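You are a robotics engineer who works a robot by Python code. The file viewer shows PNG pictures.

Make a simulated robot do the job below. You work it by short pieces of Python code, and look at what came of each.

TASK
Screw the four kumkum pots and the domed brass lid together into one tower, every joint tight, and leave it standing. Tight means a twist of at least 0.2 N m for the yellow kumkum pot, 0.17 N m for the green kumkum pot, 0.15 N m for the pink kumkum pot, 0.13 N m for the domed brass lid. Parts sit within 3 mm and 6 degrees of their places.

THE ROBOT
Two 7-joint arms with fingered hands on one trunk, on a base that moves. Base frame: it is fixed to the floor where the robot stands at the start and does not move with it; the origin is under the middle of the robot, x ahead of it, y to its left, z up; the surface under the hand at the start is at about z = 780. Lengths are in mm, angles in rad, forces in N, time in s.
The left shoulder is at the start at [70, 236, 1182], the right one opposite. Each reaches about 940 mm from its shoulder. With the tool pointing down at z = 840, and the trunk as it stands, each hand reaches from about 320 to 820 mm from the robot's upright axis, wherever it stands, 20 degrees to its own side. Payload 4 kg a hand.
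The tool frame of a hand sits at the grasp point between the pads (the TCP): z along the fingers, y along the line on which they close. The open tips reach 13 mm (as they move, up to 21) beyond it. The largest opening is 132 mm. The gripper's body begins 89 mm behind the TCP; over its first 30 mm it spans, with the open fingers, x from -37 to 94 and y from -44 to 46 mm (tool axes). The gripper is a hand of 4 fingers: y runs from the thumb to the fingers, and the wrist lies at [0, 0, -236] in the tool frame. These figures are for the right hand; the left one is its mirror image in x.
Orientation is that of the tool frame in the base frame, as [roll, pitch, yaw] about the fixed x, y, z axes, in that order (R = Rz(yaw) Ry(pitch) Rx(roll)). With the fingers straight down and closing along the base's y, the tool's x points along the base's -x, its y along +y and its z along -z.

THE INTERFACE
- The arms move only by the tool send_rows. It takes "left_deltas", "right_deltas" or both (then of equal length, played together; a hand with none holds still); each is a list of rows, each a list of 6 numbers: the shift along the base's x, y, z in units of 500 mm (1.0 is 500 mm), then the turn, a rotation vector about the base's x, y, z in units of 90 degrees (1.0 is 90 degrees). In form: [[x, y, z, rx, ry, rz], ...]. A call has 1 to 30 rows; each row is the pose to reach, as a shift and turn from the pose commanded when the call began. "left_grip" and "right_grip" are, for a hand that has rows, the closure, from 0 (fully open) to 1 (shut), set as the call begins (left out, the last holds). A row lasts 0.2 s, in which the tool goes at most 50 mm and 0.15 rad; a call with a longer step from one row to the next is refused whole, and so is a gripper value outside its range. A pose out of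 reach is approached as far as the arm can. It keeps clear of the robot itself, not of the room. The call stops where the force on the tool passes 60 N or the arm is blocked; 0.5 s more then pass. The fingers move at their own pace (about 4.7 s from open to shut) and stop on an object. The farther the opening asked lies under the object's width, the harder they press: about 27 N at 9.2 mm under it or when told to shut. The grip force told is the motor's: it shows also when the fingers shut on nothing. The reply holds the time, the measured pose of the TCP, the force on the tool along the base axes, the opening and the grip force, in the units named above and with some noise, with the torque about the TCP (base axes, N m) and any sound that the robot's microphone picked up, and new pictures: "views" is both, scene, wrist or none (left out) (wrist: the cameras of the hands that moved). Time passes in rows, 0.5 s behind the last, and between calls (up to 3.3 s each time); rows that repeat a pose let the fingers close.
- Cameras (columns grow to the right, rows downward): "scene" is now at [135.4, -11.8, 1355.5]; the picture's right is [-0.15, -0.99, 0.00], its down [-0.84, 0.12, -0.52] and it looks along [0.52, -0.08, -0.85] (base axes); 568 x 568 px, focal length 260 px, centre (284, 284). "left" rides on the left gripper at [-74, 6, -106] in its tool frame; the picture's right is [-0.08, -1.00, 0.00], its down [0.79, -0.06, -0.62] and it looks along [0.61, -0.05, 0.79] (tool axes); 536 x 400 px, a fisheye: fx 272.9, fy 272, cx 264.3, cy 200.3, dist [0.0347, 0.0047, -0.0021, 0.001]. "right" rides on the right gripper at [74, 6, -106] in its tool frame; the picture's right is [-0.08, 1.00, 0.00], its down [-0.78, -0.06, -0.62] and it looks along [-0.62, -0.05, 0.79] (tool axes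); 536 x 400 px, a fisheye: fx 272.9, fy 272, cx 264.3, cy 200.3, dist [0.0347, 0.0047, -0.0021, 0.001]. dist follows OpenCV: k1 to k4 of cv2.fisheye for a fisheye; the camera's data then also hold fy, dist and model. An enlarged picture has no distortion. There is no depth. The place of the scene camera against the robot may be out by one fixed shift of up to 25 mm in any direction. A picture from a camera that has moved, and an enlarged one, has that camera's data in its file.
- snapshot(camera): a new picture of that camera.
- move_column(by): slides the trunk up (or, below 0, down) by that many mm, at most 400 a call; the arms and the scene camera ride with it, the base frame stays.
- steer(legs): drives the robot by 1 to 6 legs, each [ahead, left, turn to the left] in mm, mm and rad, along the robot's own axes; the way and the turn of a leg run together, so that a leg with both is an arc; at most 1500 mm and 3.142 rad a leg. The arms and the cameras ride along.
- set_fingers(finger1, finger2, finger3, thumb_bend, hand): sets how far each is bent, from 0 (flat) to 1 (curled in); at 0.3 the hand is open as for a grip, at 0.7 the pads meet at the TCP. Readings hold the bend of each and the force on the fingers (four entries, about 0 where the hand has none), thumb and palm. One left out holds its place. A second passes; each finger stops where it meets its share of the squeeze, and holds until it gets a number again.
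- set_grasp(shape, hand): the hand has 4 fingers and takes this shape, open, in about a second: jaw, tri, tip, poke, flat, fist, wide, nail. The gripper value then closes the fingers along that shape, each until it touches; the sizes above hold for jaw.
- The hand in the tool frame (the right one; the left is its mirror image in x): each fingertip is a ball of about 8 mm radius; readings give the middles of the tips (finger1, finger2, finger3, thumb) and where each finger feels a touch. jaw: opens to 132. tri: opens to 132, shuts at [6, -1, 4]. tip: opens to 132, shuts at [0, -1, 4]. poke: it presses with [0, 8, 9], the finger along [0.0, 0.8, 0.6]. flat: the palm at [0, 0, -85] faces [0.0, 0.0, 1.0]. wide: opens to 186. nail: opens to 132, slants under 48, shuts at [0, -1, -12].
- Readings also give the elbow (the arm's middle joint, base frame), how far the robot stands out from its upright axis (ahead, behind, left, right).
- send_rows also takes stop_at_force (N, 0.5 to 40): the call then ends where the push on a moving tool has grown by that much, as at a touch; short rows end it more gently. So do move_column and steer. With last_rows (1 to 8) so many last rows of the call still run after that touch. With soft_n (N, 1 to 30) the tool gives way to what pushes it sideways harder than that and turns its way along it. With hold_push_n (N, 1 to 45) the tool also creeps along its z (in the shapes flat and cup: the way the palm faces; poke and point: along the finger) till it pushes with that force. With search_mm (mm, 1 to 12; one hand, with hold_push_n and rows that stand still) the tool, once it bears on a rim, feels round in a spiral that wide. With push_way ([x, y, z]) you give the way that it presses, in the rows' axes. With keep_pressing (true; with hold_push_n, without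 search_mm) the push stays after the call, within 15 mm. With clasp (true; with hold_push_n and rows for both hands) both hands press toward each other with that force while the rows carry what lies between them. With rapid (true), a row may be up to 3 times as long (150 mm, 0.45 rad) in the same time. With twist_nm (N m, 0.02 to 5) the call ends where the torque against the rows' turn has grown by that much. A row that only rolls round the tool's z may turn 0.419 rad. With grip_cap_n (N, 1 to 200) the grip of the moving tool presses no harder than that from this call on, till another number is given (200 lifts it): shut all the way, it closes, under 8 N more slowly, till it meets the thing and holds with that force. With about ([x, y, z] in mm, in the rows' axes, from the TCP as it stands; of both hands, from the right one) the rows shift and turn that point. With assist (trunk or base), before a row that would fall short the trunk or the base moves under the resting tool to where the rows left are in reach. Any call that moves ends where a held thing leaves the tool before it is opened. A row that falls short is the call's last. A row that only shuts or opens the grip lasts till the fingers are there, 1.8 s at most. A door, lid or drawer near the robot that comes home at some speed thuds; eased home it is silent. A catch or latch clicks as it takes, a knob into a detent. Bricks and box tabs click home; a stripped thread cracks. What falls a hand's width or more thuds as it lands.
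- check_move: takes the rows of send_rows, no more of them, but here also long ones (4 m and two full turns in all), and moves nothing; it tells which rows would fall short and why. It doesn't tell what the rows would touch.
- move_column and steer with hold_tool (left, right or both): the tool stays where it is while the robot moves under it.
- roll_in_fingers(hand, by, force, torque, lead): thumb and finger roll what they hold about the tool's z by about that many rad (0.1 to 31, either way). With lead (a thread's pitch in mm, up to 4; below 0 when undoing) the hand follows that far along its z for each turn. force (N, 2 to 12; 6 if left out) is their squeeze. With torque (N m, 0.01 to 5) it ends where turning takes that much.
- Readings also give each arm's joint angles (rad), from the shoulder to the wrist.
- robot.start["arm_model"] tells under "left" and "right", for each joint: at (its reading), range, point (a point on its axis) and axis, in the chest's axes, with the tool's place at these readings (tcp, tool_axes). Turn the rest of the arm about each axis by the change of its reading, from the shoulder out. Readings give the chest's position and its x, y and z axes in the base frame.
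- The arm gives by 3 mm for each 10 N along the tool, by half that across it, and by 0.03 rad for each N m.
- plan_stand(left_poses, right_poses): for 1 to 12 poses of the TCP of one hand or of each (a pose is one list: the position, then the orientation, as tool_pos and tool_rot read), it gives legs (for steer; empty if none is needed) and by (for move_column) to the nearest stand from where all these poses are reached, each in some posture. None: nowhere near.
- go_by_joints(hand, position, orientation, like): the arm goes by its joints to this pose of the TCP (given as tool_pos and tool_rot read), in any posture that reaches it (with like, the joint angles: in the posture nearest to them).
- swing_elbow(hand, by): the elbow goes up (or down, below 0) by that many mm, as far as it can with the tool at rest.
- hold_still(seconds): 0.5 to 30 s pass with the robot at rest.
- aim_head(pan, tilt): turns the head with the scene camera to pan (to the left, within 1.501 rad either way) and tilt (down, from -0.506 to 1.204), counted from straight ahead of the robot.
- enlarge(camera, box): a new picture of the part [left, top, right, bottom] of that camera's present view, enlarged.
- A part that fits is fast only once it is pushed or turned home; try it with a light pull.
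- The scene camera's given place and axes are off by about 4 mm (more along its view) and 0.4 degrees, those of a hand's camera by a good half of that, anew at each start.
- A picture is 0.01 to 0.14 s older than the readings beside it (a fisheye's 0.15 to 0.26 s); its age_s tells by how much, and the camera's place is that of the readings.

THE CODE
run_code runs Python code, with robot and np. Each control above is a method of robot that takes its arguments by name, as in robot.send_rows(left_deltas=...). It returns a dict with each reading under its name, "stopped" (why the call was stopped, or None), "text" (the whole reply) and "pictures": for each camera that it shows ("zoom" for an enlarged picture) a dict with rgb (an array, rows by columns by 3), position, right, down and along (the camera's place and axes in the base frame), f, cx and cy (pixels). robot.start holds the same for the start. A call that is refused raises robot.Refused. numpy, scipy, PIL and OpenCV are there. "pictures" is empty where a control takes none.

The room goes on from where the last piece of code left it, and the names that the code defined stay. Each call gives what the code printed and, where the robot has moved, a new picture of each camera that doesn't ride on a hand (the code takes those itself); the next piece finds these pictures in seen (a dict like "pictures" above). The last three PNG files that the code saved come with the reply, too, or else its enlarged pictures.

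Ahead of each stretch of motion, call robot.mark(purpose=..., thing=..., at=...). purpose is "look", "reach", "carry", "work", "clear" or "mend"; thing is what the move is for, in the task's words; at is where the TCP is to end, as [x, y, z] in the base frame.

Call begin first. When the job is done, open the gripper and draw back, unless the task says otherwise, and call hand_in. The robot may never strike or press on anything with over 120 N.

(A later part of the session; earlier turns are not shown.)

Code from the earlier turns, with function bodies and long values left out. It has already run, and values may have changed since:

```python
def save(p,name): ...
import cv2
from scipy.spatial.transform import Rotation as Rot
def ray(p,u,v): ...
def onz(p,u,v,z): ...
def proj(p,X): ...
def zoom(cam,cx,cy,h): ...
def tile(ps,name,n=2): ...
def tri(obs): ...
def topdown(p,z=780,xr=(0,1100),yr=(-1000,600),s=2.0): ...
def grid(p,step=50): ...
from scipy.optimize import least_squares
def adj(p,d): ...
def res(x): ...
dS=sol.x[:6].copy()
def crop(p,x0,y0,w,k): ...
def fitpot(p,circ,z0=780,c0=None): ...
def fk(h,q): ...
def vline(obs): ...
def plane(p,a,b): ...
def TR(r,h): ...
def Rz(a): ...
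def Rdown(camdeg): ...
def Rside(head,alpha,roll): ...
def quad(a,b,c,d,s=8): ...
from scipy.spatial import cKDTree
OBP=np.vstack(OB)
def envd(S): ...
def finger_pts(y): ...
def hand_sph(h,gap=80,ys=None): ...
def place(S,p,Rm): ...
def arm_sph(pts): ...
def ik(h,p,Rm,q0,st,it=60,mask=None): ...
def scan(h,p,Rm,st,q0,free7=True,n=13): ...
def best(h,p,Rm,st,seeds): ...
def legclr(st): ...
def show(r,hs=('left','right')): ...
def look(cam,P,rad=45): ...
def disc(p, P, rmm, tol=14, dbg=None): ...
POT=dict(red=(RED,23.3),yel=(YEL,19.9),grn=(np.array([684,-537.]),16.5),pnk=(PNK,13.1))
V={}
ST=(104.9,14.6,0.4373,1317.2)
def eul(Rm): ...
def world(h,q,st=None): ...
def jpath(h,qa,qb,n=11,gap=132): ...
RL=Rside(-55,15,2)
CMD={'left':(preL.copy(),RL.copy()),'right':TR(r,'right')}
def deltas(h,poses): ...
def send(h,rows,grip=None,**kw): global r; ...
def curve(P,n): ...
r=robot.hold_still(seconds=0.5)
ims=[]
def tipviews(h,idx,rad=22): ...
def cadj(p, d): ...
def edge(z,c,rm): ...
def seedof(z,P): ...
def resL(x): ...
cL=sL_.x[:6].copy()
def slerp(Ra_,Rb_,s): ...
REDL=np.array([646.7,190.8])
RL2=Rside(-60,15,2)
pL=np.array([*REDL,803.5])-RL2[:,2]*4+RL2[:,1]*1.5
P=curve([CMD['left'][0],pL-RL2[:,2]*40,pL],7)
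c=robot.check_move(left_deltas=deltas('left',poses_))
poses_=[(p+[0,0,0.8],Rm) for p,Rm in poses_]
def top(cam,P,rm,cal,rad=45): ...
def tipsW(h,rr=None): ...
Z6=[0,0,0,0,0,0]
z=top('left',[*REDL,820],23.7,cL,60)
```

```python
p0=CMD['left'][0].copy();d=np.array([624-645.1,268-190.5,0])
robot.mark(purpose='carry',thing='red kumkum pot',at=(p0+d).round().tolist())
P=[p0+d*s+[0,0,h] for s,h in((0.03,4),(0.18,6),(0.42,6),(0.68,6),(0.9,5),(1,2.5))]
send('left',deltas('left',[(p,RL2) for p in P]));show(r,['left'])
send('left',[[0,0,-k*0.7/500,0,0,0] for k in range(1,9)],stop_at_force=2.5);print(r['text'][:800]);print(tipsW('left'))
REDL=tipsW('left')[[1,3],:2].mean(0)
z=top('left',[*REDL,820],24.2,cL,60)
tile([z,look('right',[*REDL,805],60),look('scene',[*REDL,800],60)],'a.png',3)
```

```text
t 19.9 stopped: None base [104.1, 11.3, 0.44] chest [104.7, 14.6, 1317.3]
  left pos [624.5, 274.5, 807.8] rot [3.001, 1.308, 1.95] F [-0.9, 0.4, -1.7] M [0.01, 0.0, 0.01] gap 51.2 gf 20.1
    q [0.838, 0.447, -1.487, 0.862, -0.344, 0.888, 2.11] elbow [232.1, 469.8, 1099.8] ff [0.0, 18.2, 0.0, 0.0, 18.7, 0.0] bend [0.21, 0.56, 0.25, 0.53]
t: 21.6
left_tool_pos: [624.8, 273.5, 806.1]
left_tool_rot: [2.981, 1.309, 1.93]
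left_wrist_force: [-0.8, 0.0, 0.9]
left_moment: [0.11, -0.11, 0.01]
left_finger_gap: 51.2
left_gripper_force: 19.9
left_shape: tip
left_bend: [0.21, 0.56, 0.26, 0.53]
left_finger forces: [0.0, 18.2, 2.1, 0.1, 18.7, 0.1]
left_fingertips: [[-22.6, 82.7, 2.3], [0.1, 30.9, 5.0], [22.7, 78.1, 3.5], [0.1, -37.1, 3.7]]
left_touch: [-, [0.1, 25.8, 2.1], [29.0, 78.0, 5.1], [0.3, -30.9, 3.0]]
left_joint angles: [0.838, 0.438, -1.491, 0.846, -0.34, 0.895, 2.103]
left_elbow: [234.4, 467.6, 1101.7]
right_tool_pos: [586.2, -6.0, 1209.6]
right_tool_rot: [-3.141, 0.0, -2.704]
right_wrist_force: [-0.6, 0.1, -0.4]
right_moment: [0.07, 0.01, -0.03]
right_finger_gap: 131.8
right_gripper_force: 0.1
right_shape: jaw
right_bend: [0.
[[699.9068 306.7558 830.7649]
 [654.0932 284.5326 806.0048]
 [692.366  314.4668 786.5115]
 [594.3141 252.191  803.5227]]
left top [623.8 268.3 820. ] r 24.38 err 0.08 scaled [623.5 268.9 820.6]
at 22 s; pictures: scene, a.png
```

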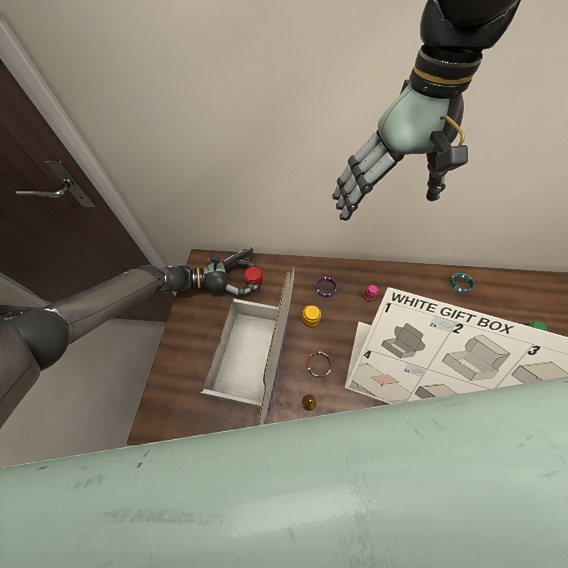

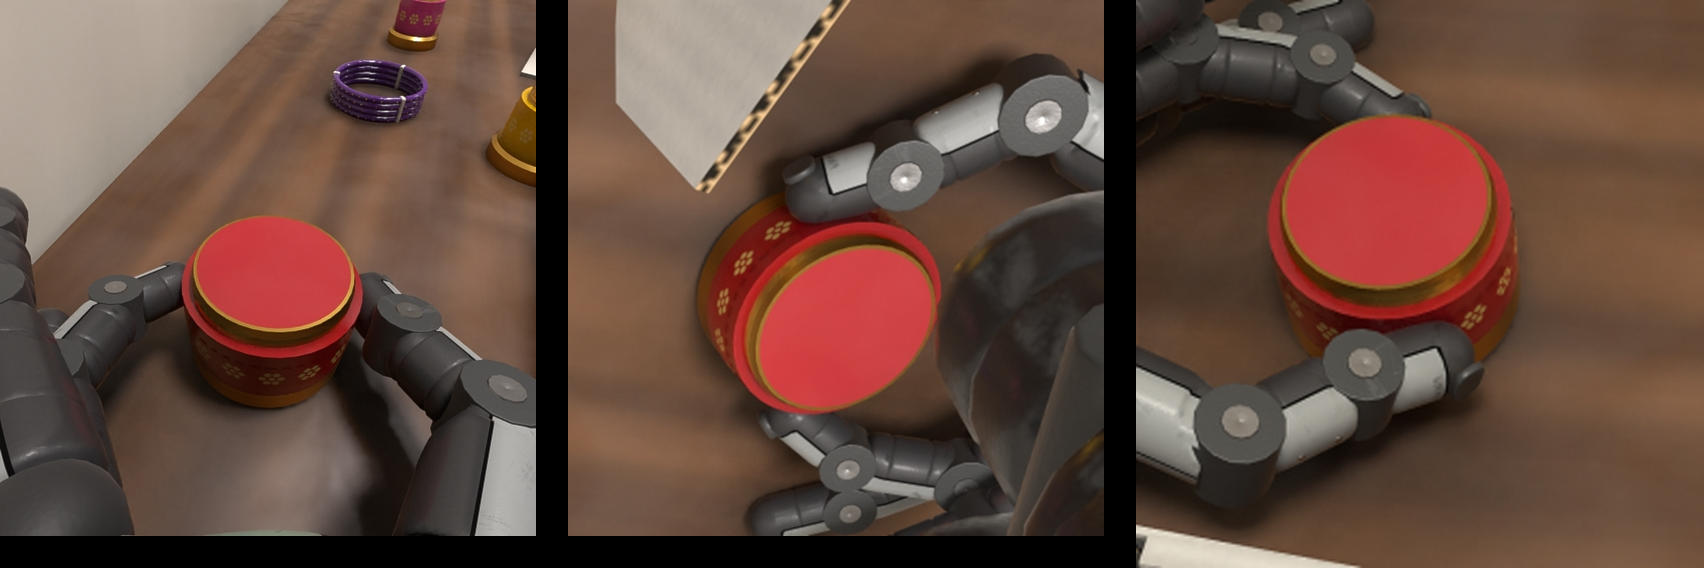

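```python
r=robot.set_fingers(finger1=0.0,finger3=0.0,hand='left');print(r['text'][:700]);print(tipsW('left'))
```

```text
t: 22.5
left_tool_pos: [624.8, 273.6, 805.7]
left_tool_rot: [3.018, 1.307, 1.968]
left_wrist_force: [-0.5, -0.2, -0.7]
left_mean force: [0.1, 0.02, 0.0]
left_moment: [-0.01, 0.0, 0.03]
left_finger_gap: 127.3
left_gripper_force: 19.6
left_shape: fingers
left_bend: [0.01, 0.56, 0.05, 0.53]
left_finger forces: [0.0, 19.1, 0.0, 0.0, 19.4, 0.1]
left_fingertips: [[-24.0, 102.9, -13.0], [0.1, 30.9, 5.0], [22.9, 96.9, -8.2], [0.3, -37.4, 3.5]]
left_touch: [-, [-0.5, 26.3, 3.2], -, [-0.1, -29.9, 2.5]]
left_joint angles: [0.84, 0.438, -1.491, 0.845, -0.347, 0.895, 2.11]
left_elbow: [235.4, 467.5, 1100.3]
right_tool_pos: [586.2, -6.0, 1209.6]
right_tool_rot: [-3.141, 0.0, -2.704]
right_wrist_force: [-0
[[710.3526 329.4896 835.5413]
 [654.0657 284.6986 805.3029]
 [702.7321 333.7931 788.8288]
 [593.9614 252.2849 803.3025]]
at 23 s; pictures: scene
```

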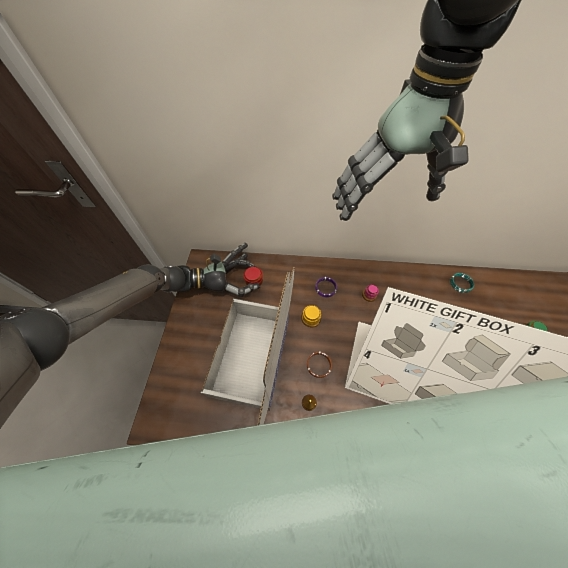

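```python
send('left',[[0,0,-k*0.5/500,0,0,0] for k in range(1,9)],stop_at_force=3);print(r['stopped']);print(r['text'][:700]);print(tipsW('left'))
REDL=tipsW('left')[[1,3],:2].mean(0)
z=top('left',[*REDL,820],24.2,cL,60)
zs=top('scene',[*(REDL+8),820],23.9,np.zeros(6))
TVR=tipviews('right',[0,1,3]);tile([z,zs,zs]+[z['im'] for z in TVR],'a.png',3)
```

```text
stopped in row 8 (left hand): the force on the tool changed by as much as was asked; the commanded pose now lies on the row's line, as far along as the tool got
t: 24.6
left_tool_pos: [625.9, 274.0, 804.6]
left_tool_rot: [3.012, 1.306, 1.96]
left_wrist_force: [-0.9, -0.1, 1.2]
left_moment: [0.05, -0.02, 0.01]
left_finger_gap: 127.5
left_gripper_force: 19.6
left_shape: fingers
left_bend: [0.01, 0.56, 0.06, 0.53]
left_finger forces: [0.0, 19.0, 0.6, 0.0, 19.9, 0.1]
left_fingertips: [[-24.0, 102.9, -13.0], [0.1, 30.9, 5.0], [23.1, 97.1, -7.2], [0.3, -37.4, 3.5]]
left_touch: [-, [-0.2, 27.0, 2.9], [29.8, 96.4, -4.8], [-0.6, -30.3, 2.7]]
left_joint angles: [0.838, 0.431, -1.492, 0.833, -0.346, 0.901, 2.105]
left_elbow: [236.4, 465.4, 1100.5]
right_tool_pos: [586.1, -6.0, 1209.6]
right_tool_rot: [-3.141, 0.0, -2.704]
right_wrist_force: [-0.2, 0.1, 0.5]
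ri
[[711.5439 329.655  834.6174]
 [655.1906 285.0346 804.251 ]
 [704.6196 333.3567 787.4577]
 [595.017  252.7567 802.1372]]
left top [623.4 270.4 820. ] r 24.22 err 0.03 scaled [623.3 270.5 820.1]
scene top [632.7 279.8 820. ] r 24.00 err 0.02 scaled [631.  278.9 822.7]
at 25 s; pictures: scene, a.png
```

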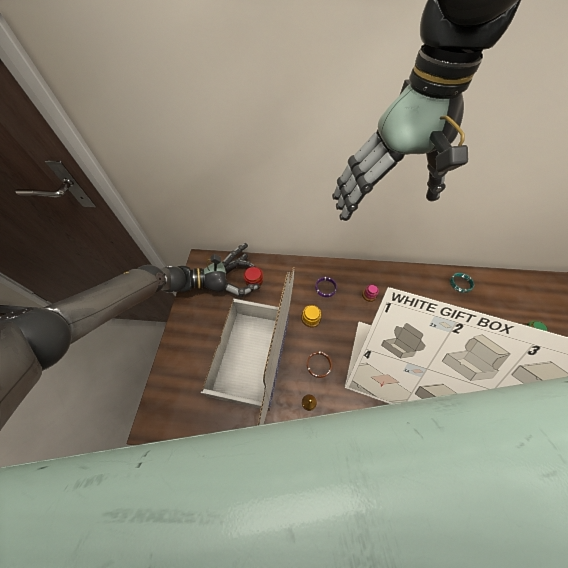

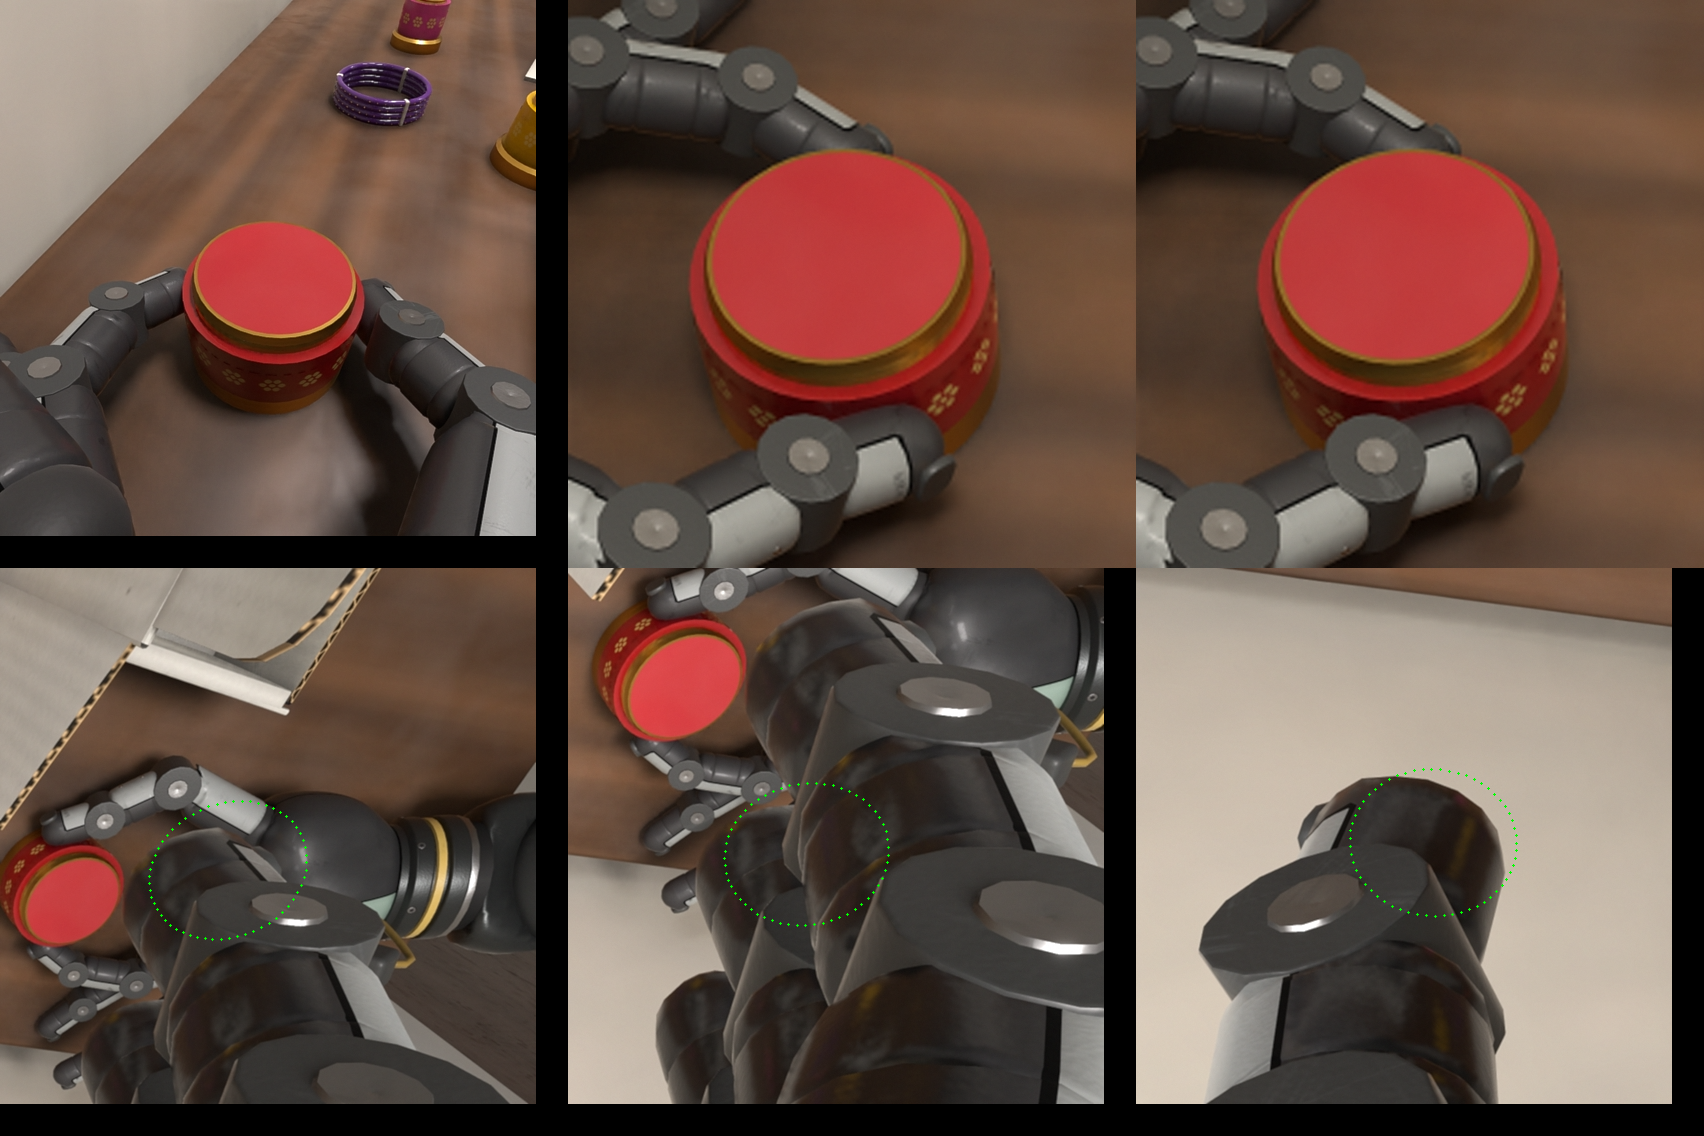

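```python
preR=np.array([568,35,1140.]);RY=Rdown(278)
qRpre=best('right',preR,RY,ST,[[1.9,0.5,-2.2,1.9,-1,0,0.3]])[2]
robot.mark(purpose='reach',thing='yellow kumkum pot',at=[552,68,807])
r=robot.go_by_joints(hand='right',position=preR.tolist(),orientation=eul(RY),like=qRpre.tolist());show(r);CMD['right']=(preR.copy(),RY.copy())
ims=[];POT['red']=(REDL,23.9)
for k,(c,rm) in POT.items():
    z=look('right',[*c,808],55);V['right3',k]=z;ims.append(z)
tile(ims,'a.png',2)
```

```text
Traceback (most recent call last):
  File "code39", line 5, in <module>
    r=robot.go_by_joints(hand='right',position=preR.tolist(),orientation=eul(RY),like=qRpre.tolist());show(r);CMD['right']=(preR.copy(),RY.copy())
Refused: it found no way there; nothing moved
at 25 s; pictures: scene
```

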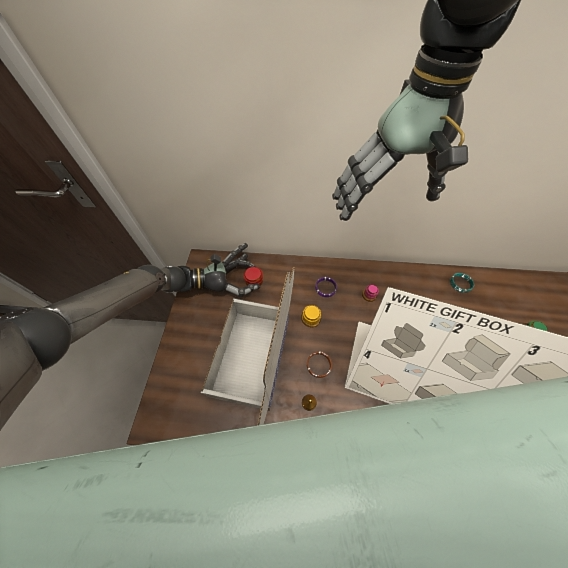

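```python
print(qRpre)
qa=np.array(r['right_joint angles']);pa=world('right',qa)[0]
print(robot.check_move(right_deltas=deltas('right',[(preR,RY),([560,55,950],RY),([552,68,807],RY)]))['text'])
def dev(qb,p):
    D=[];c=[];zz=[]
    for s in np.linspace(0,1,21):
        P,Rc,pts=world('right',qa+(qb-qa)*s);u=(p-pa);t=np.clip((P-pa)@u/(u@u),0,1);D.append(np.linalg.norm(P-pa-t*u));zz.append(P[2])
        c.append(min(envd(place(hand_sph('right',132),P,Rc)).min(),envd(arm_sph(pts)).min()))
    return round(max(D)),round(min(zz)-min(p[2],pa[2])),round(min(c))
for p in([568,35,1140],[600,0,1100],[620,-20,1080],[640,0,1020],[620,-60,1120]):
    for j in(-1.8,-2.0,-2.2):
        b=best('right',p,RY,ST,[[1.9,0.5,j,1.9,-1,0,0.3]])
        if b: print(p,b[2].round(2),dev(b[2],np.array(p,float)))
```

```text
[ 2.4369  0.611  -2.2     2.1756 -1.121   0.5236  0.1871]
right hand would fall short: row 2, 3 (row 2: joint 1, 2 at its end (1 is at the shoulder); short by 32.0 mm and 0.0 rad; another posture of the arm reaches the last pose; with assist the robot looks for a place from which the rows are in reach)
right fingertips at the last pose, as now bent (base frame): [[480.0, 34.0, 803.0], [477.0, 57.0, 803.0], [474.0, 79.0, 803.0], [625.0, 77.0, 804.0]]
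[568, 35, 1140] [ 2.13  0.71 -1.8   2.15 -1.47  0.43  0.13] (162, -6, 76)
[568, 35, 1140] [ 2.28  0.68 -2.    2.16 -1.3   0.48  0.15] (155, -5, 73)
[568, 35, 1140] [ 2.44  0.61 -2.2   2.18 -1.12  0.52  0.19] (147, -7, 69)
[600, 0, 1100] [ 2.16  0.8  -2.    2.13 -1.36  0.35  0.01] (175, -7, 49)
[600, 0, 1100] [ 2.31  0.74 -2.2   2.15 -1.21  0.39  0.04] (167, -8, 49)
[620, -20, 1080] [ 2.1   0.86 -2.    2.09 -1.39  0.28 -0.09] (183, -8, 27)
[620, -20, 1080] [ 2.24  0.8  -2.2   2.11 -1.24  0.33 -0.06] (175, -9, 27)
[640, 0, 1020] [ 1.78  0.83 -1.8   1.96 -1.45  0.1  -0.15] (203, -4, 38)
[640, 0, 1020] [ 1.93  0.8  -2.    1.98 -1.32  0.16 -0.13] (194, -5, 46)
[640, 0, 1020] [ 2.07  0.74 -2.2   2.   -1.17  0.22 -0.09] (185, -6, 46)
[620, -60, 1120] [ 2.37  0.92 -2.2   2.14 -1.36  0.4  -0.15] (159, -15, 51)
at 25 s; pictures: scene
```

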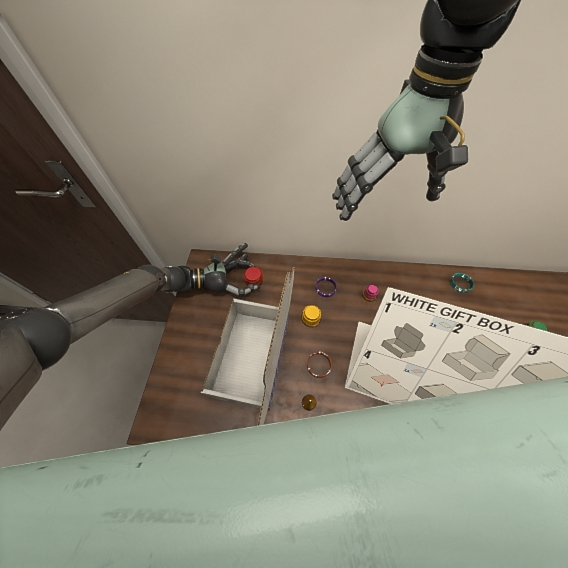

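```python
done=False
for p,j in(([610,20,1130],-2.0),([640,20,1130],-2.0),([640,20,1090],-1.9),([660,20,1130],-2.2),([660,-40,1130],-2.1),([660,0,1180],-2.1)):
    b=best('right',p,RY,ST,[[1.9,0.5,j,1.9,-1,0,0.3]])
    if b is None: continue
    d=dev(b[2],np.array(p,float));print(p,b[2].round(2),d)
    if d[2]<45: continue
    try:
        r=robot.go_by_joints(hand='right',position=p,orientation=eul(RY),like=b[2].tolist());done=True;CMD['right']=(np.array(p,float),RY.copy());show(r);break
    except robot.Refused as ex: print(ex)
```

```text
[610, 20, 1130] [ 2.21  0.73 -2.    2.05 -1.37  0.43 -0.01] (172, -11, 71)
it found no way there; nothing moved
[640, 20, 1130] [ 2.18  0.72 -2.    1.94 -1.4   0.42 -0.12] (182, -17, 76)
it found no way there; nothing moved
[640, 20, 1090] [ 2.02  0.75 -1.9   1.95 -1.44  0.3  -0.11] (190, -12, 67)
t 31.2 stopped: None base [104.1, 11.3, 0.44] chest [104.5, 14.0, 1316.5]
  left pos [625.4, 274.1, 804.6] rot [3.01, 1.306, 1.96] F [-0.6, 0.3, 1.8] M [0.07, -0.06, 0.01] gap 127.8 gf 19.4
    q [0.836, 0.435, -1.489, 0.838, -0.349, 0.899, 2.103] elbow [238.5, 463.8, 1100.4] ff [0.1, 19.2, 0.6, 0.0, 19.7, 0.0] bend [0.01, 0.56, 0.06, 0.53]
  right pos [640.4, 19.4, 1089.3] rot [-3.141, 0.003, -1.434] F [0.0, -0.3, 0.1] M [0.0, 0.0, 0.02] gap 131.8 gf 0.1
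    q [2.14, 0.726, -2.054, 1.981, -1.319, 0.342, -0.075] elbow [571.4, -257.4, 1457.1] ff [0.1, 0.0, 0.0, 0.0, 0.0, 0.1] bend [0.3, 0.3, 0.3, 0.3]
at 31 s; pictures: scene
```

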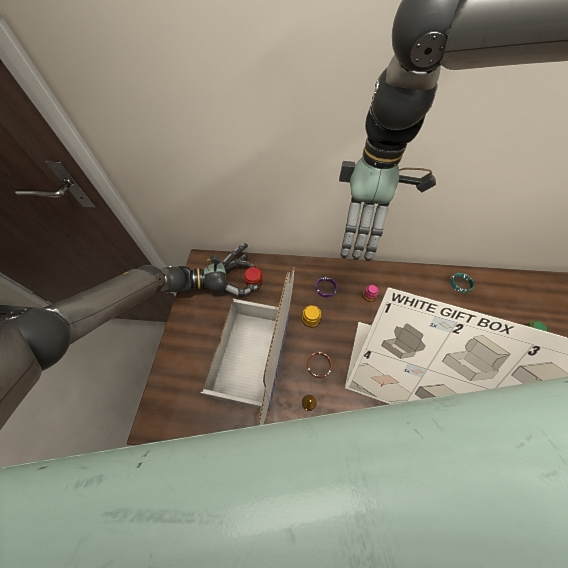

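```python
p,Rm=TR(r,'right')
zh=look('scene',p+[0,0,150],190);im=zh['rgb'].copy()
dS2=np.r_[Rz(.44)@dS[:3],Rz(.44)@dS[3:]];zc=adj(zh,dS2)
for zz in(0,-100,-140,-180,-236,-280):
    for xx in(-60,-50,-40,0,40,50,60,94):
        u,v=proj(zc,p+Rm@[xx,0,zz])[0];cv2.circle(im,(int(u),int(v)),1,(255,0,0),-1)
zl=look('scene',TR(r,'left')[0]+[-50,90,30],130)
ims=[];POT['red']=(REDL,23.9)
for k,(c,rm) in POT.items():
    z=look('right',[*c,808],55);V['right3',k]=z;ims.append(z)
tile([cv2.resize(im,None,fx=1.5,fy=1.5),cv2.resize(zl['rgb'],None,fx=1.5,fy=1.5)],'a.png',2)
zl2=look('right',TR(r,'left')[0]+[-50,90,30],130)
tile(ims[:2]+[ims[3],zl2],'b.png',2)
```

```text
at 31 s; pictures: a.png, b.png
```

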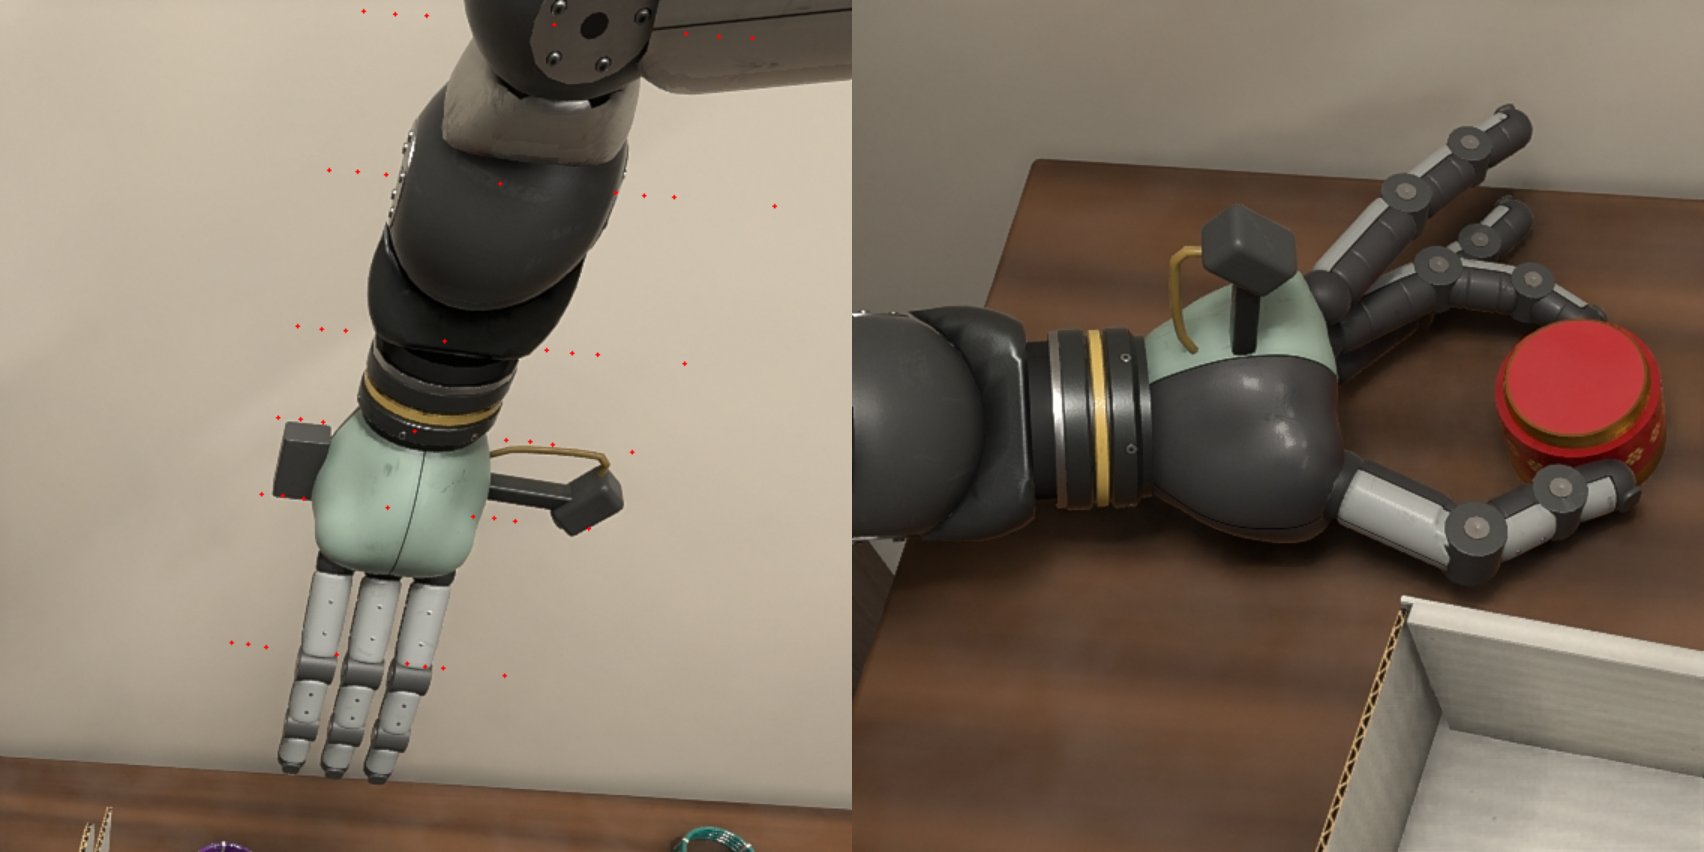

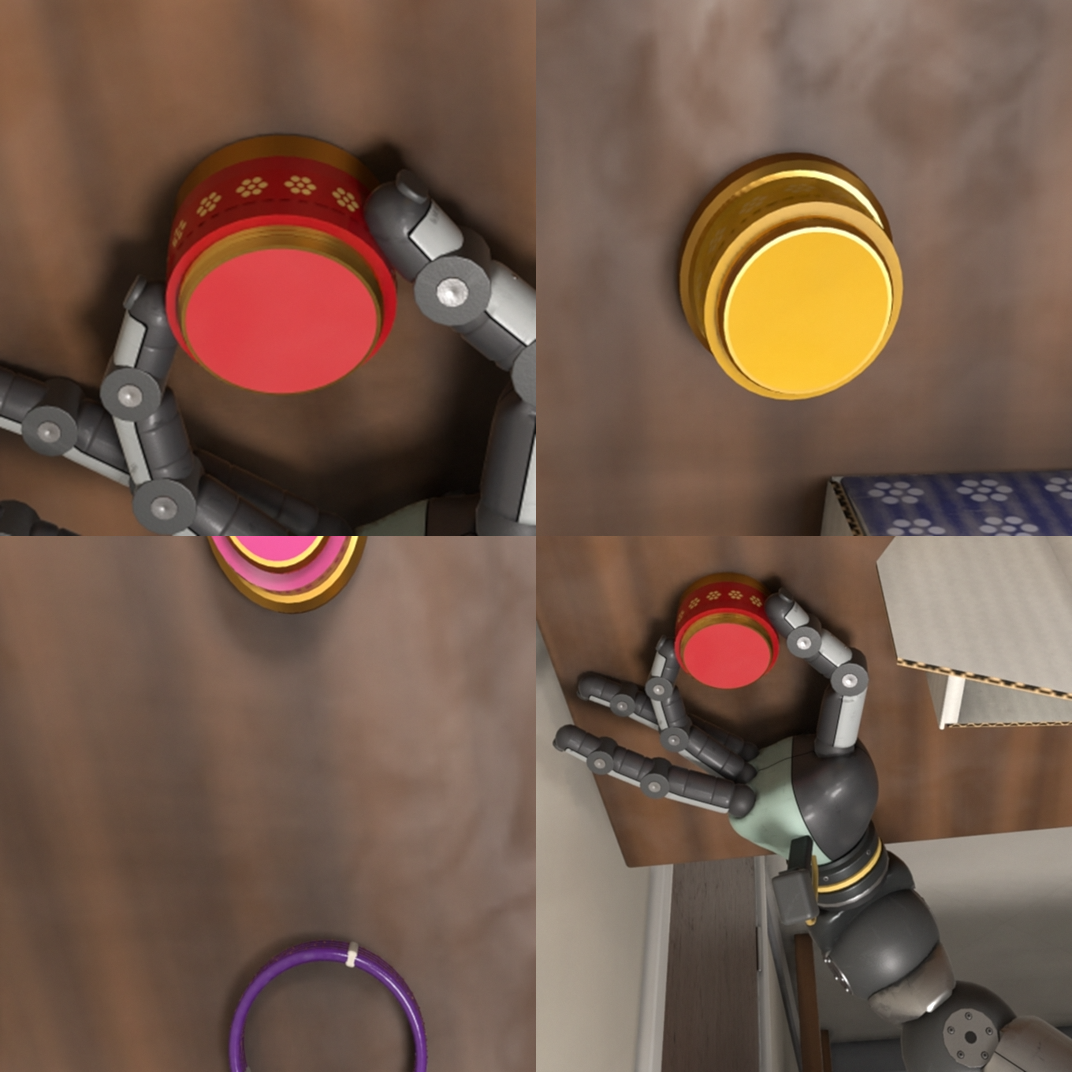

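```python
def circ(q,E,z):
    W=np.array([onz(q,u,v,z)[:2] for u,v in E[::2]]);A=np.c_[2*W,np.ones(len(W))];s=np.linalg.lstsq(A,(W**2).sum(1),rcond=None)[0]
    return s[:2],np.sqrt(s[2]+s[:2]@s[:2])
CR={'red0':[645.7,271],'red':REDL+[3,3],'yel':[554,69],'grn':[691,-538],'pnk':[681,-86]};RR={'red':23.9,'yel':20.3,'grn':16.7,'pnk':13.1}
obsR=[]
def addR(z,k): obsR.append((z,k,edge(z,[*CR[k],820],RR[k[:3]])))
addR(V['right','red'],'red0')
for k in('yel','grn','pnk'):addR(V['right',k],k)
addR(V['right3','red'],'red');addR(V['right3','yel'],'yel')
tipuv=[proj(z,z['T'])[0]+d for z,d in zip(TVR,[(-27,25),(-27,23),(-22,16)])]
def fitR():
    global cR
    ks=list(CR);rs=list(RR)
    def f(x):
        o=[];C=dict(zip(ks,x[7:7+2*len(ks)].reshape(-1,2)));Rr=dict(zip(rs,x[7+2*len(ks):]))
        for z,k,E in obsR:
            c,rad=circ(cadj(z,x[:6]),E,x[6]);D=np.linalg.norm(np.r_[C[k],820]-z['position'])
            o+=list((c-C[k])/(0.7+0.002*D*D/(z['position'][2]-820)))+[(rad-Rr[k[:3]])/(0.08+0.0003*D)]
        for z,uv in zip(TVR,tipuv): o+=list((proj(cadj(z,x[:6]),z['T'])[0]-uv)/7)
        return np.r_[o,x[:3]/[2.5,2.5,4],x[3:6]/0.004,(x[6]-820)/1.5]
    s=least_squares(f,np.r_[np.zeros(6),820,np.ravel([CR[k] for k in ks]),[RR[k] for k in rs]],loss='soft_l1');cR=s.x[:6].copy()
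    print(s.x[:7],dict(zip(ks,s.x[7:7+2*len(ks)].reshape(-1,2).round(1).tolist())),s.x[-4:],s.fun.round(1));return dict(zip(ks,s.x[7:7+2*len(ks)].reshape(-1,2)))
C=fitR();YEL=C['yel']
def finger_pts(y):
    z=np.interp(y,[8,74,102],[5,5,-13]);b=np.array([24,-84.]);t=np.array([y,z]);e_=(t-b)/np.linalg.norm(t-b);n=np.array([e_[1],-e_[0]])
    bul=np.interp(y,[8,35,74,102],[24,24,9,0])
    return [(*(b+(t-b)*s+n*bul*w),r_) for s,w,r_ in((0,0,11),(.17,.35,11),(.33,.7,11),(.48,1,12),(.62,.8,11),(.76,.6,11),(.9,.25,9),(1,0,8))]
_hs=hand_sph
def hand_sph(h,gap=80,ys=None):
    S=_hs(h,gap,ys);S[S[:,3]==52,3]=44;S[(S[:,3]==42)&(S[:,2]==-140),3]=35;S[S[:,3]==40,3]=33
    if h=='right': S=np.vstack([S,[(-50,y,z,6) for y in(-8,8) for z in(-108,-120,-132)]])
    return S
def arm_sph(pts):
    S=[]
    for a,b,r_,n in((pts[2],pts[3],50,5),(pts[3],pts[4],42,7),(pts[4],pts[5],44,3)): S+=[(*(a+(b-a)*s),r_) for s in np.linspace(0,1,n)]
    return np.array(S)
KD=cKDTree(OBP+[4,2,0])
def leftS():
    p,Rm=TR(r,'left');t=np.abs(np.array(r['left_fingertips'])[:,1]);return place(hand_sph('left',ys=list(t)),p,Rm)
def ss(A,B): return (np.linalg.norm(A[:,None,:3]-B[None,:,:3],axis=2)-A[:,None,3]-B[None,:,3]).min()
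def vet(poses_,gap,verbose=True,h='right'):
    q=np.array(r[h+'_joint angles']);LS=leftS();gaps=np.broadcast_to(gap,len(poses_))
    for (p,Rm),g in zip(poses_,gaps):
        q,e_,pts=ik(h,p,Rm,q,ST);H=place(hand_sph(h,g),p,Rm)
        print(np.round(p),'hd %.0f'%(np.degrees(np.arctan2(Rm[1,0],Rm[0,0]))%360),'env %.0f arm %.0f left %.0f'%(envd(H).min(),envd(arm_sph(pts)).min(),ss(H,LS)),q.round(2),'' if e_<2e-3 else 'SHORT')
    print(robot.check_move(**{h+'_deltas':[[float(x) for x in d] for d in deltas(h,poses_)]})['text'].split('\n')[0])
def hpath(W,n): return [(w[:3],Rdown(w[3])) for w in curve(W,n)]
path=hpath([[*CMD['right'][0],278],[585,42,980,292],[YEL[0]+2,YEL[1]-3,880,300],[*YEL,850,300]],10)
vet(path+[(np.r_[YEL,808],Rdown(300))],np.r_[np.linspace(127,76,10),76])
```

```text
[  2.8235  -1.8821  -0.8975   0.0026  -0.0017  -0.0041 820.1602] {'red0': [641.1, 269.7], 'red': [621.0, 271.4], 'yel': [549.0, 67.2], 'grn': [690.0, -540.1], 'pnk': [678.3, -85.6]} [23.59   20.2646 16.632  13.089 ] [-0.   0.  -0.   1.2  1.2  0.3 -0.  -0.   0.  -0.  -0.   0.   0.   0.   0.  -1.  -1.  -0.2  0.3 -0.4  0.1 -0.   0.5  0.3  1.1 -0.8 -0.2  0.6 -0.4
 -1.   0.1]
[ 632.   23. 1076.] hd 280 env 55 arm 126 left 332 [ 2.11  0.71 -2.06  1.99 -1.29  0.32 -0.09] 
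[ 621.   27. 1055.] hd 283 env 49 arm 136 left 318 [ 2.07  0.7  -2.07  2.02 -1.26  0.27 -0.1 ] 
[ 608.   31. 1031.] hd 286 env 48 arm 147 left 295 [ 2.03  0.69 -2.09  2.05 -1.22  0.21 -0.11] 
[ 595.   37. 1003.] hd 290 env 51 arm 159 left 266 [ 1.97  0.66 -2.1   2.07 -1.18  0.15 -0.12] 
[583.  43. 974.] hd 293 env 55 arm 130 left 237 [ 1.91  0.63 -2.12  2.07 -1.14  0.08 -0.14] 
[570.  51. 944.] hd 296 env 42 arm 99 left 209 [ 1.85  0.58 -2.14  2.07 -1.1   0.02 -0.17] 
[559.  58. 916.] hd 299 env 29 arm 71 left 184 [ 1.79  0.54 -2.16  2.04 -1.06 -0.04 -0.2 ] 
[552.  63. 889.] hd 300 env 14 arm 49 left 167 [ 1.73  0.51 -2.18  2.01 -1.03 -0.09 -0.22] 
[550.  66. 867.] hd 300 env 11 arm 36 left 156 [ 1.68  0.48 -2.2   1.97 -1.   -0.12 -0.23] 
[549.  67. 850.] hd 300 env 9 arm 30 left 151 [ 1.65  0.47 -2.21  1.94 -0.98 -0.14 -0.25] 
[549.  67. 808.] hd 300 env 9 arm 28 left 141 [ 1.56  0.44 -2.24  1.85 -0.91 -0.18 -0.3 ] 
every row is in reach
at 31 s; pictures: scene
```

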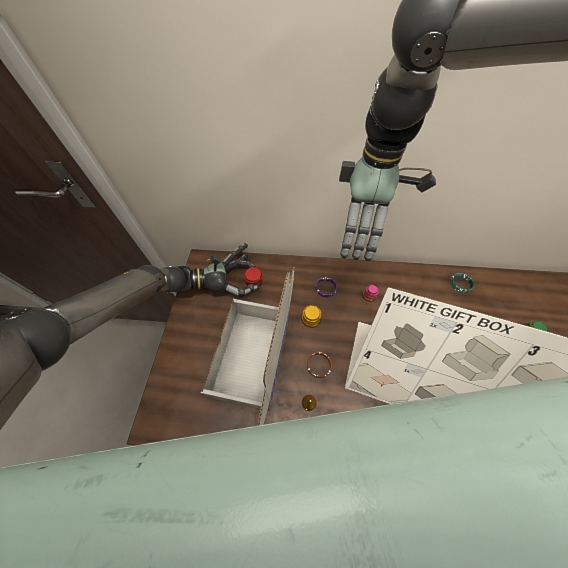

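```python
robot.mark(purpose='reach',thing='yellow kumkum pot',at=[*YEL.round(),808])
send('right',deltas('right',path),grip=0.43);show(r,['right']);print(r['right_fingertips'],CMD['right'][0])
z=look('right',[*YEL,808],45);addR(z,'yel');C=fitR();YEL=C['yel']
z=top('right',[*YEL,820],20.25,cR)
tile([robot.snapshot(camera='right')['pictures']['right'],z,look('scene',[*YEL,900],150),look('left',[*YEL,860],120)],'a.png',2)
```

```text
t 33.6 stopped: None base [104.1, 11.3, 0.442] chest [104.5, 14.5, 1316.3]
  right pos [550.3, 67.9, 849.1] rot [-3.141, 0.002, -1.044] F [0.1, -0.3, -0.2] M [0.02, -0.02, -0.01] gap 75.4 gf 0.1
    q [1.648, 0.473, -2.208, 1.953, -0.979, -0.15, -0.246] elbow [611.2, -155.9, 1323.8] ff [0.0, 0.1, 0.0, 0.0, 0.0, 0.0] bend [0.47, 0.47, 0.47, 0.47]
[[22.7, 44.4, 4.6], [-0.2, 45.5, 5.1], [-23.4, 45.2, 5.0], [0.7, -47.7, 3.7]] [548.9697  67.1888 850.    ]
[  2.8751  -1.8624  -0.6439   0.0031  -0.0018  -0.0045 820.9901] {'red0': [640.7, 268.9], 'red': [621.1, 270.3], 'yel': [549.5, 66.1], 'grn': [689.8, -539.4], 'pnk': [677.9, -85.5]} [23.5189 20.3084 16.607  13.061 ] [-0.  -0.   0.   0.8  1.6 -0.1 -0.  -0.  -0.  -0.   0.   0.   0.  -0.  -0.  -1.1 -0.5 -0.7  0.1 -0.2  0.5  0.4 -0.4  0.2  0.   0.3  0.3  1.2 -0.7
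 -0.2  0.8 -0.5 -1.1  0.7]
right top [549.3  66.4 820. ] r 20.62 err 0.20 scaled [549.8  65.2 822.4]
at 34 s; pictures: scene, a.png
```

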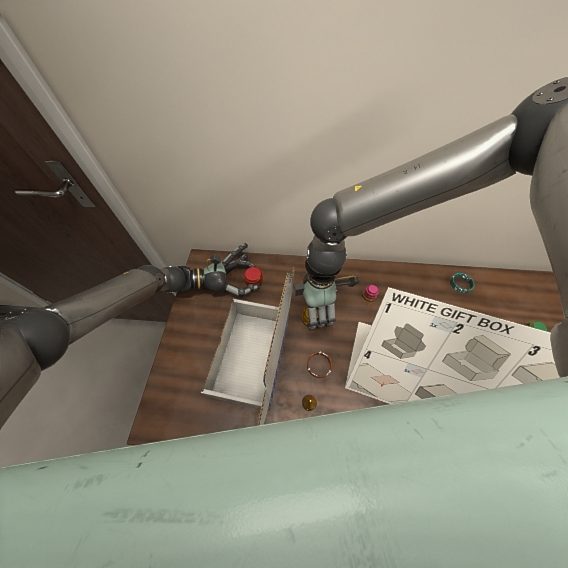

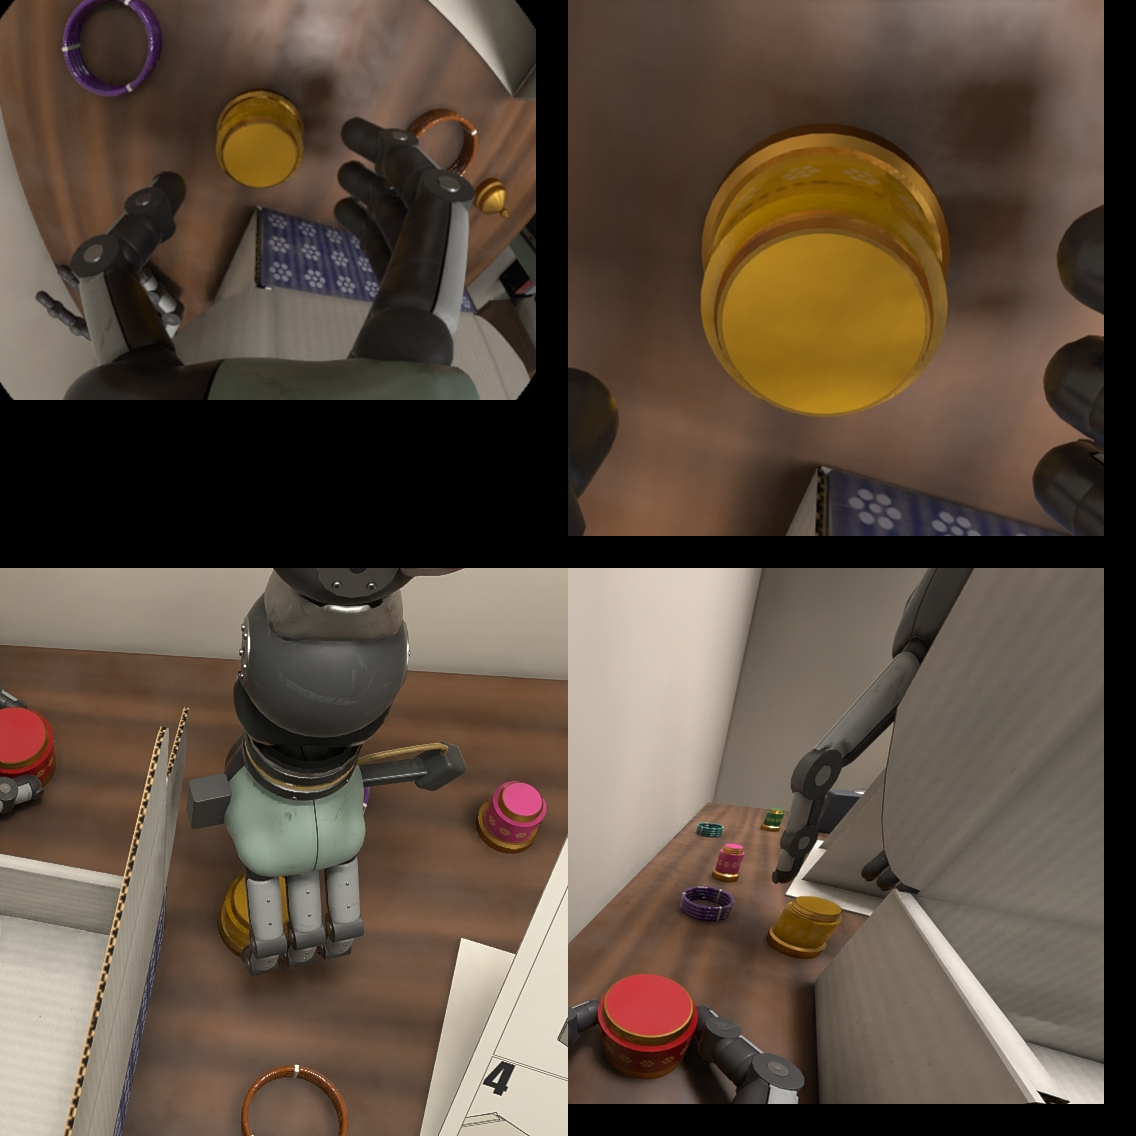

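```python
def rel(h,poses):  # rows toward poses given against the measured pose
    p0,R0_=TR(r,h)
    return [[*((np.array(p)-p0)/500),*(Rot.from_matrix(Rm@R0_.T).as_rotvec()/(np.pi/2))] for p,Rm in poses]
def intool(P,h='right'):
    p,Rm=TR(r,h);return (Rm.T@(np.array(P)-p)).round(1)
Rg=Rdown(300);tgt=np.r_[YEL,808.5]+Rg[:,1]*1.5;p0=TR(r,'right')[0]
send('right',rel('right',[(p,Rg) for p in curve([p0,[*tgt[:2],830],tgt],4)]));show(r,['right'])
z=top('right',[*YEL,821.5],20.3,cR);print(tgt,intool(z['c']))
tile([z,look('left',[*YEL,810],60)],'a.png',2)
```

```text
t 34.9 stopped: None base [104.1, 11.3, 0.44] chest [104.5, 14.3, 1316.4]
  right pos [547.0, 64.3, 809.9] rot [3.14, 0.002, -1.044] F [-0.7, 0.8, -0.5] M [0.02, -0.02, 0.02] gap 75.4 gf 0.1
    q [1.525, 0.476, -2.18, 1.871, -0.972, -0.215, -0.318] elbow [611.8, -157.8, 1285.9] ff [0.0, 0.0, 0.0, 0.1, 0.1, 0.0] bend [0.47, 0.47, 0.47, 0.47]
right top [549.6  64.4 821.5] r 20.58 err 0.38 scaled [550.   63.4 822.8]
[548.2325  65.3066 808.5   ] [  1.2  -2.3 -11.6]
at 35 s; pictures: scene, a.png
```

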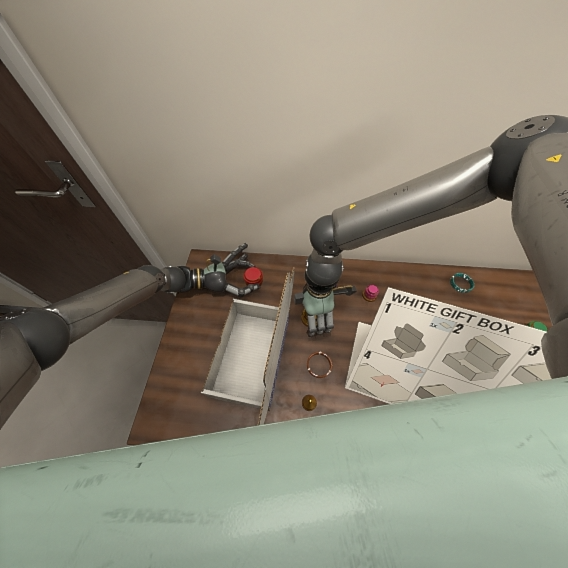

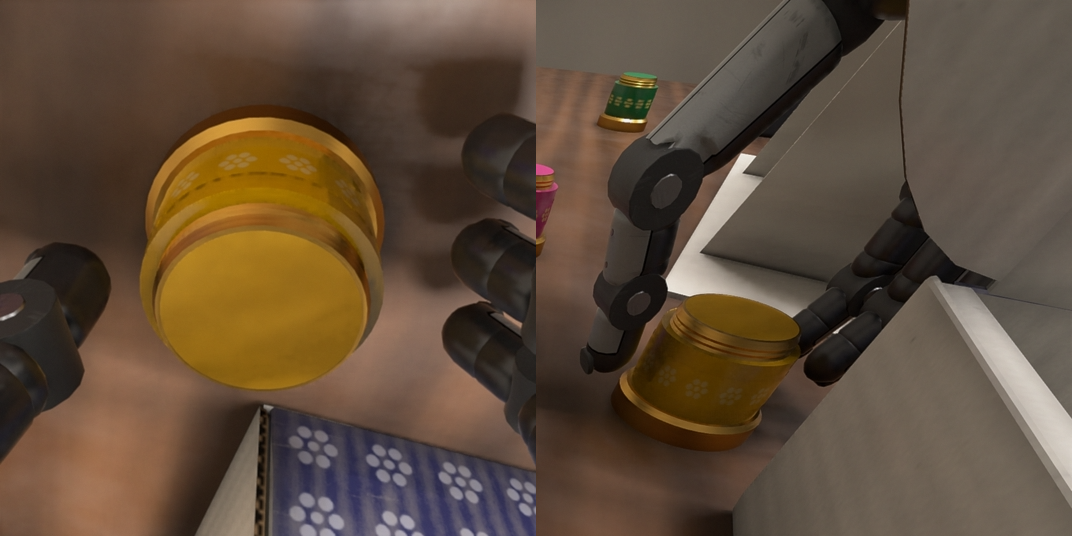

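```python
def hand(h='right'):
    print('t',r['t'],'stopped:',r['stopped'])
    print('\n'.join(l for l in r['text'].split('\n') if (l.startswith(h) or not l.startswith(('left','right','t:','trunk','robot','stands','chest','head')))))
send('right',[Z6],grip=1.0,grip_cap_n=20);hand()
z=top('right',[*YEL,821.5],20.3,cR);print(intool(z['c']));Zgrip=z;rgrip=r
tile([z,look('left',[*YEL,810],60)],'a.png',2)
```

```text
t 37.5 stopped: None
right_tool_pos: [546.9, 64.4, 809.7]
right_tool_rot: [3.14, 0.002, -1.044]
right_wrist_force: [-0.1, 0.6, -0.5]
right_mean force: [0.1, 0.01, 0.11]
right_moment: [0.01, 0.04, -0.02]
right_finger_gap: 40.4
right_gripper_force: 20.5
right_shape: jaw
right_bend: [0.64, 0.57, 0.62, 0.55]
right_finger forces: [5.4, 5.5, 7.0, 0.0, 17.3, 0.1]
right_fingertips: [[23.1, 18.2, 5.3], [-0.5, 30.3, 5.5], [-23.6, 20.6, 5.6], [-0.2, -33.2, 3.0]]
right_touch: [[18.9, 14.9, 5.4], [-0.6, 24.3, 4.0], [-18.7, 17.3, 5.5], [-0.2, -25.6, 3.5]]
right_joint angles: [1.525, 0.476, -2.18, 1.873, -0.97, -0.216, -0.316]
right_elbow: [611.3, -158.9, 1284.5]
right joints allow a turn about the tool's z of: [3.491, -2.793]
right top [547.2  64.  821.5] r 20.32 err 0.32 scaled [547.2  64.  821.6]
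[  0.5  -0.1 -11.8]
at 38 s; pictures: scene, a.png
```

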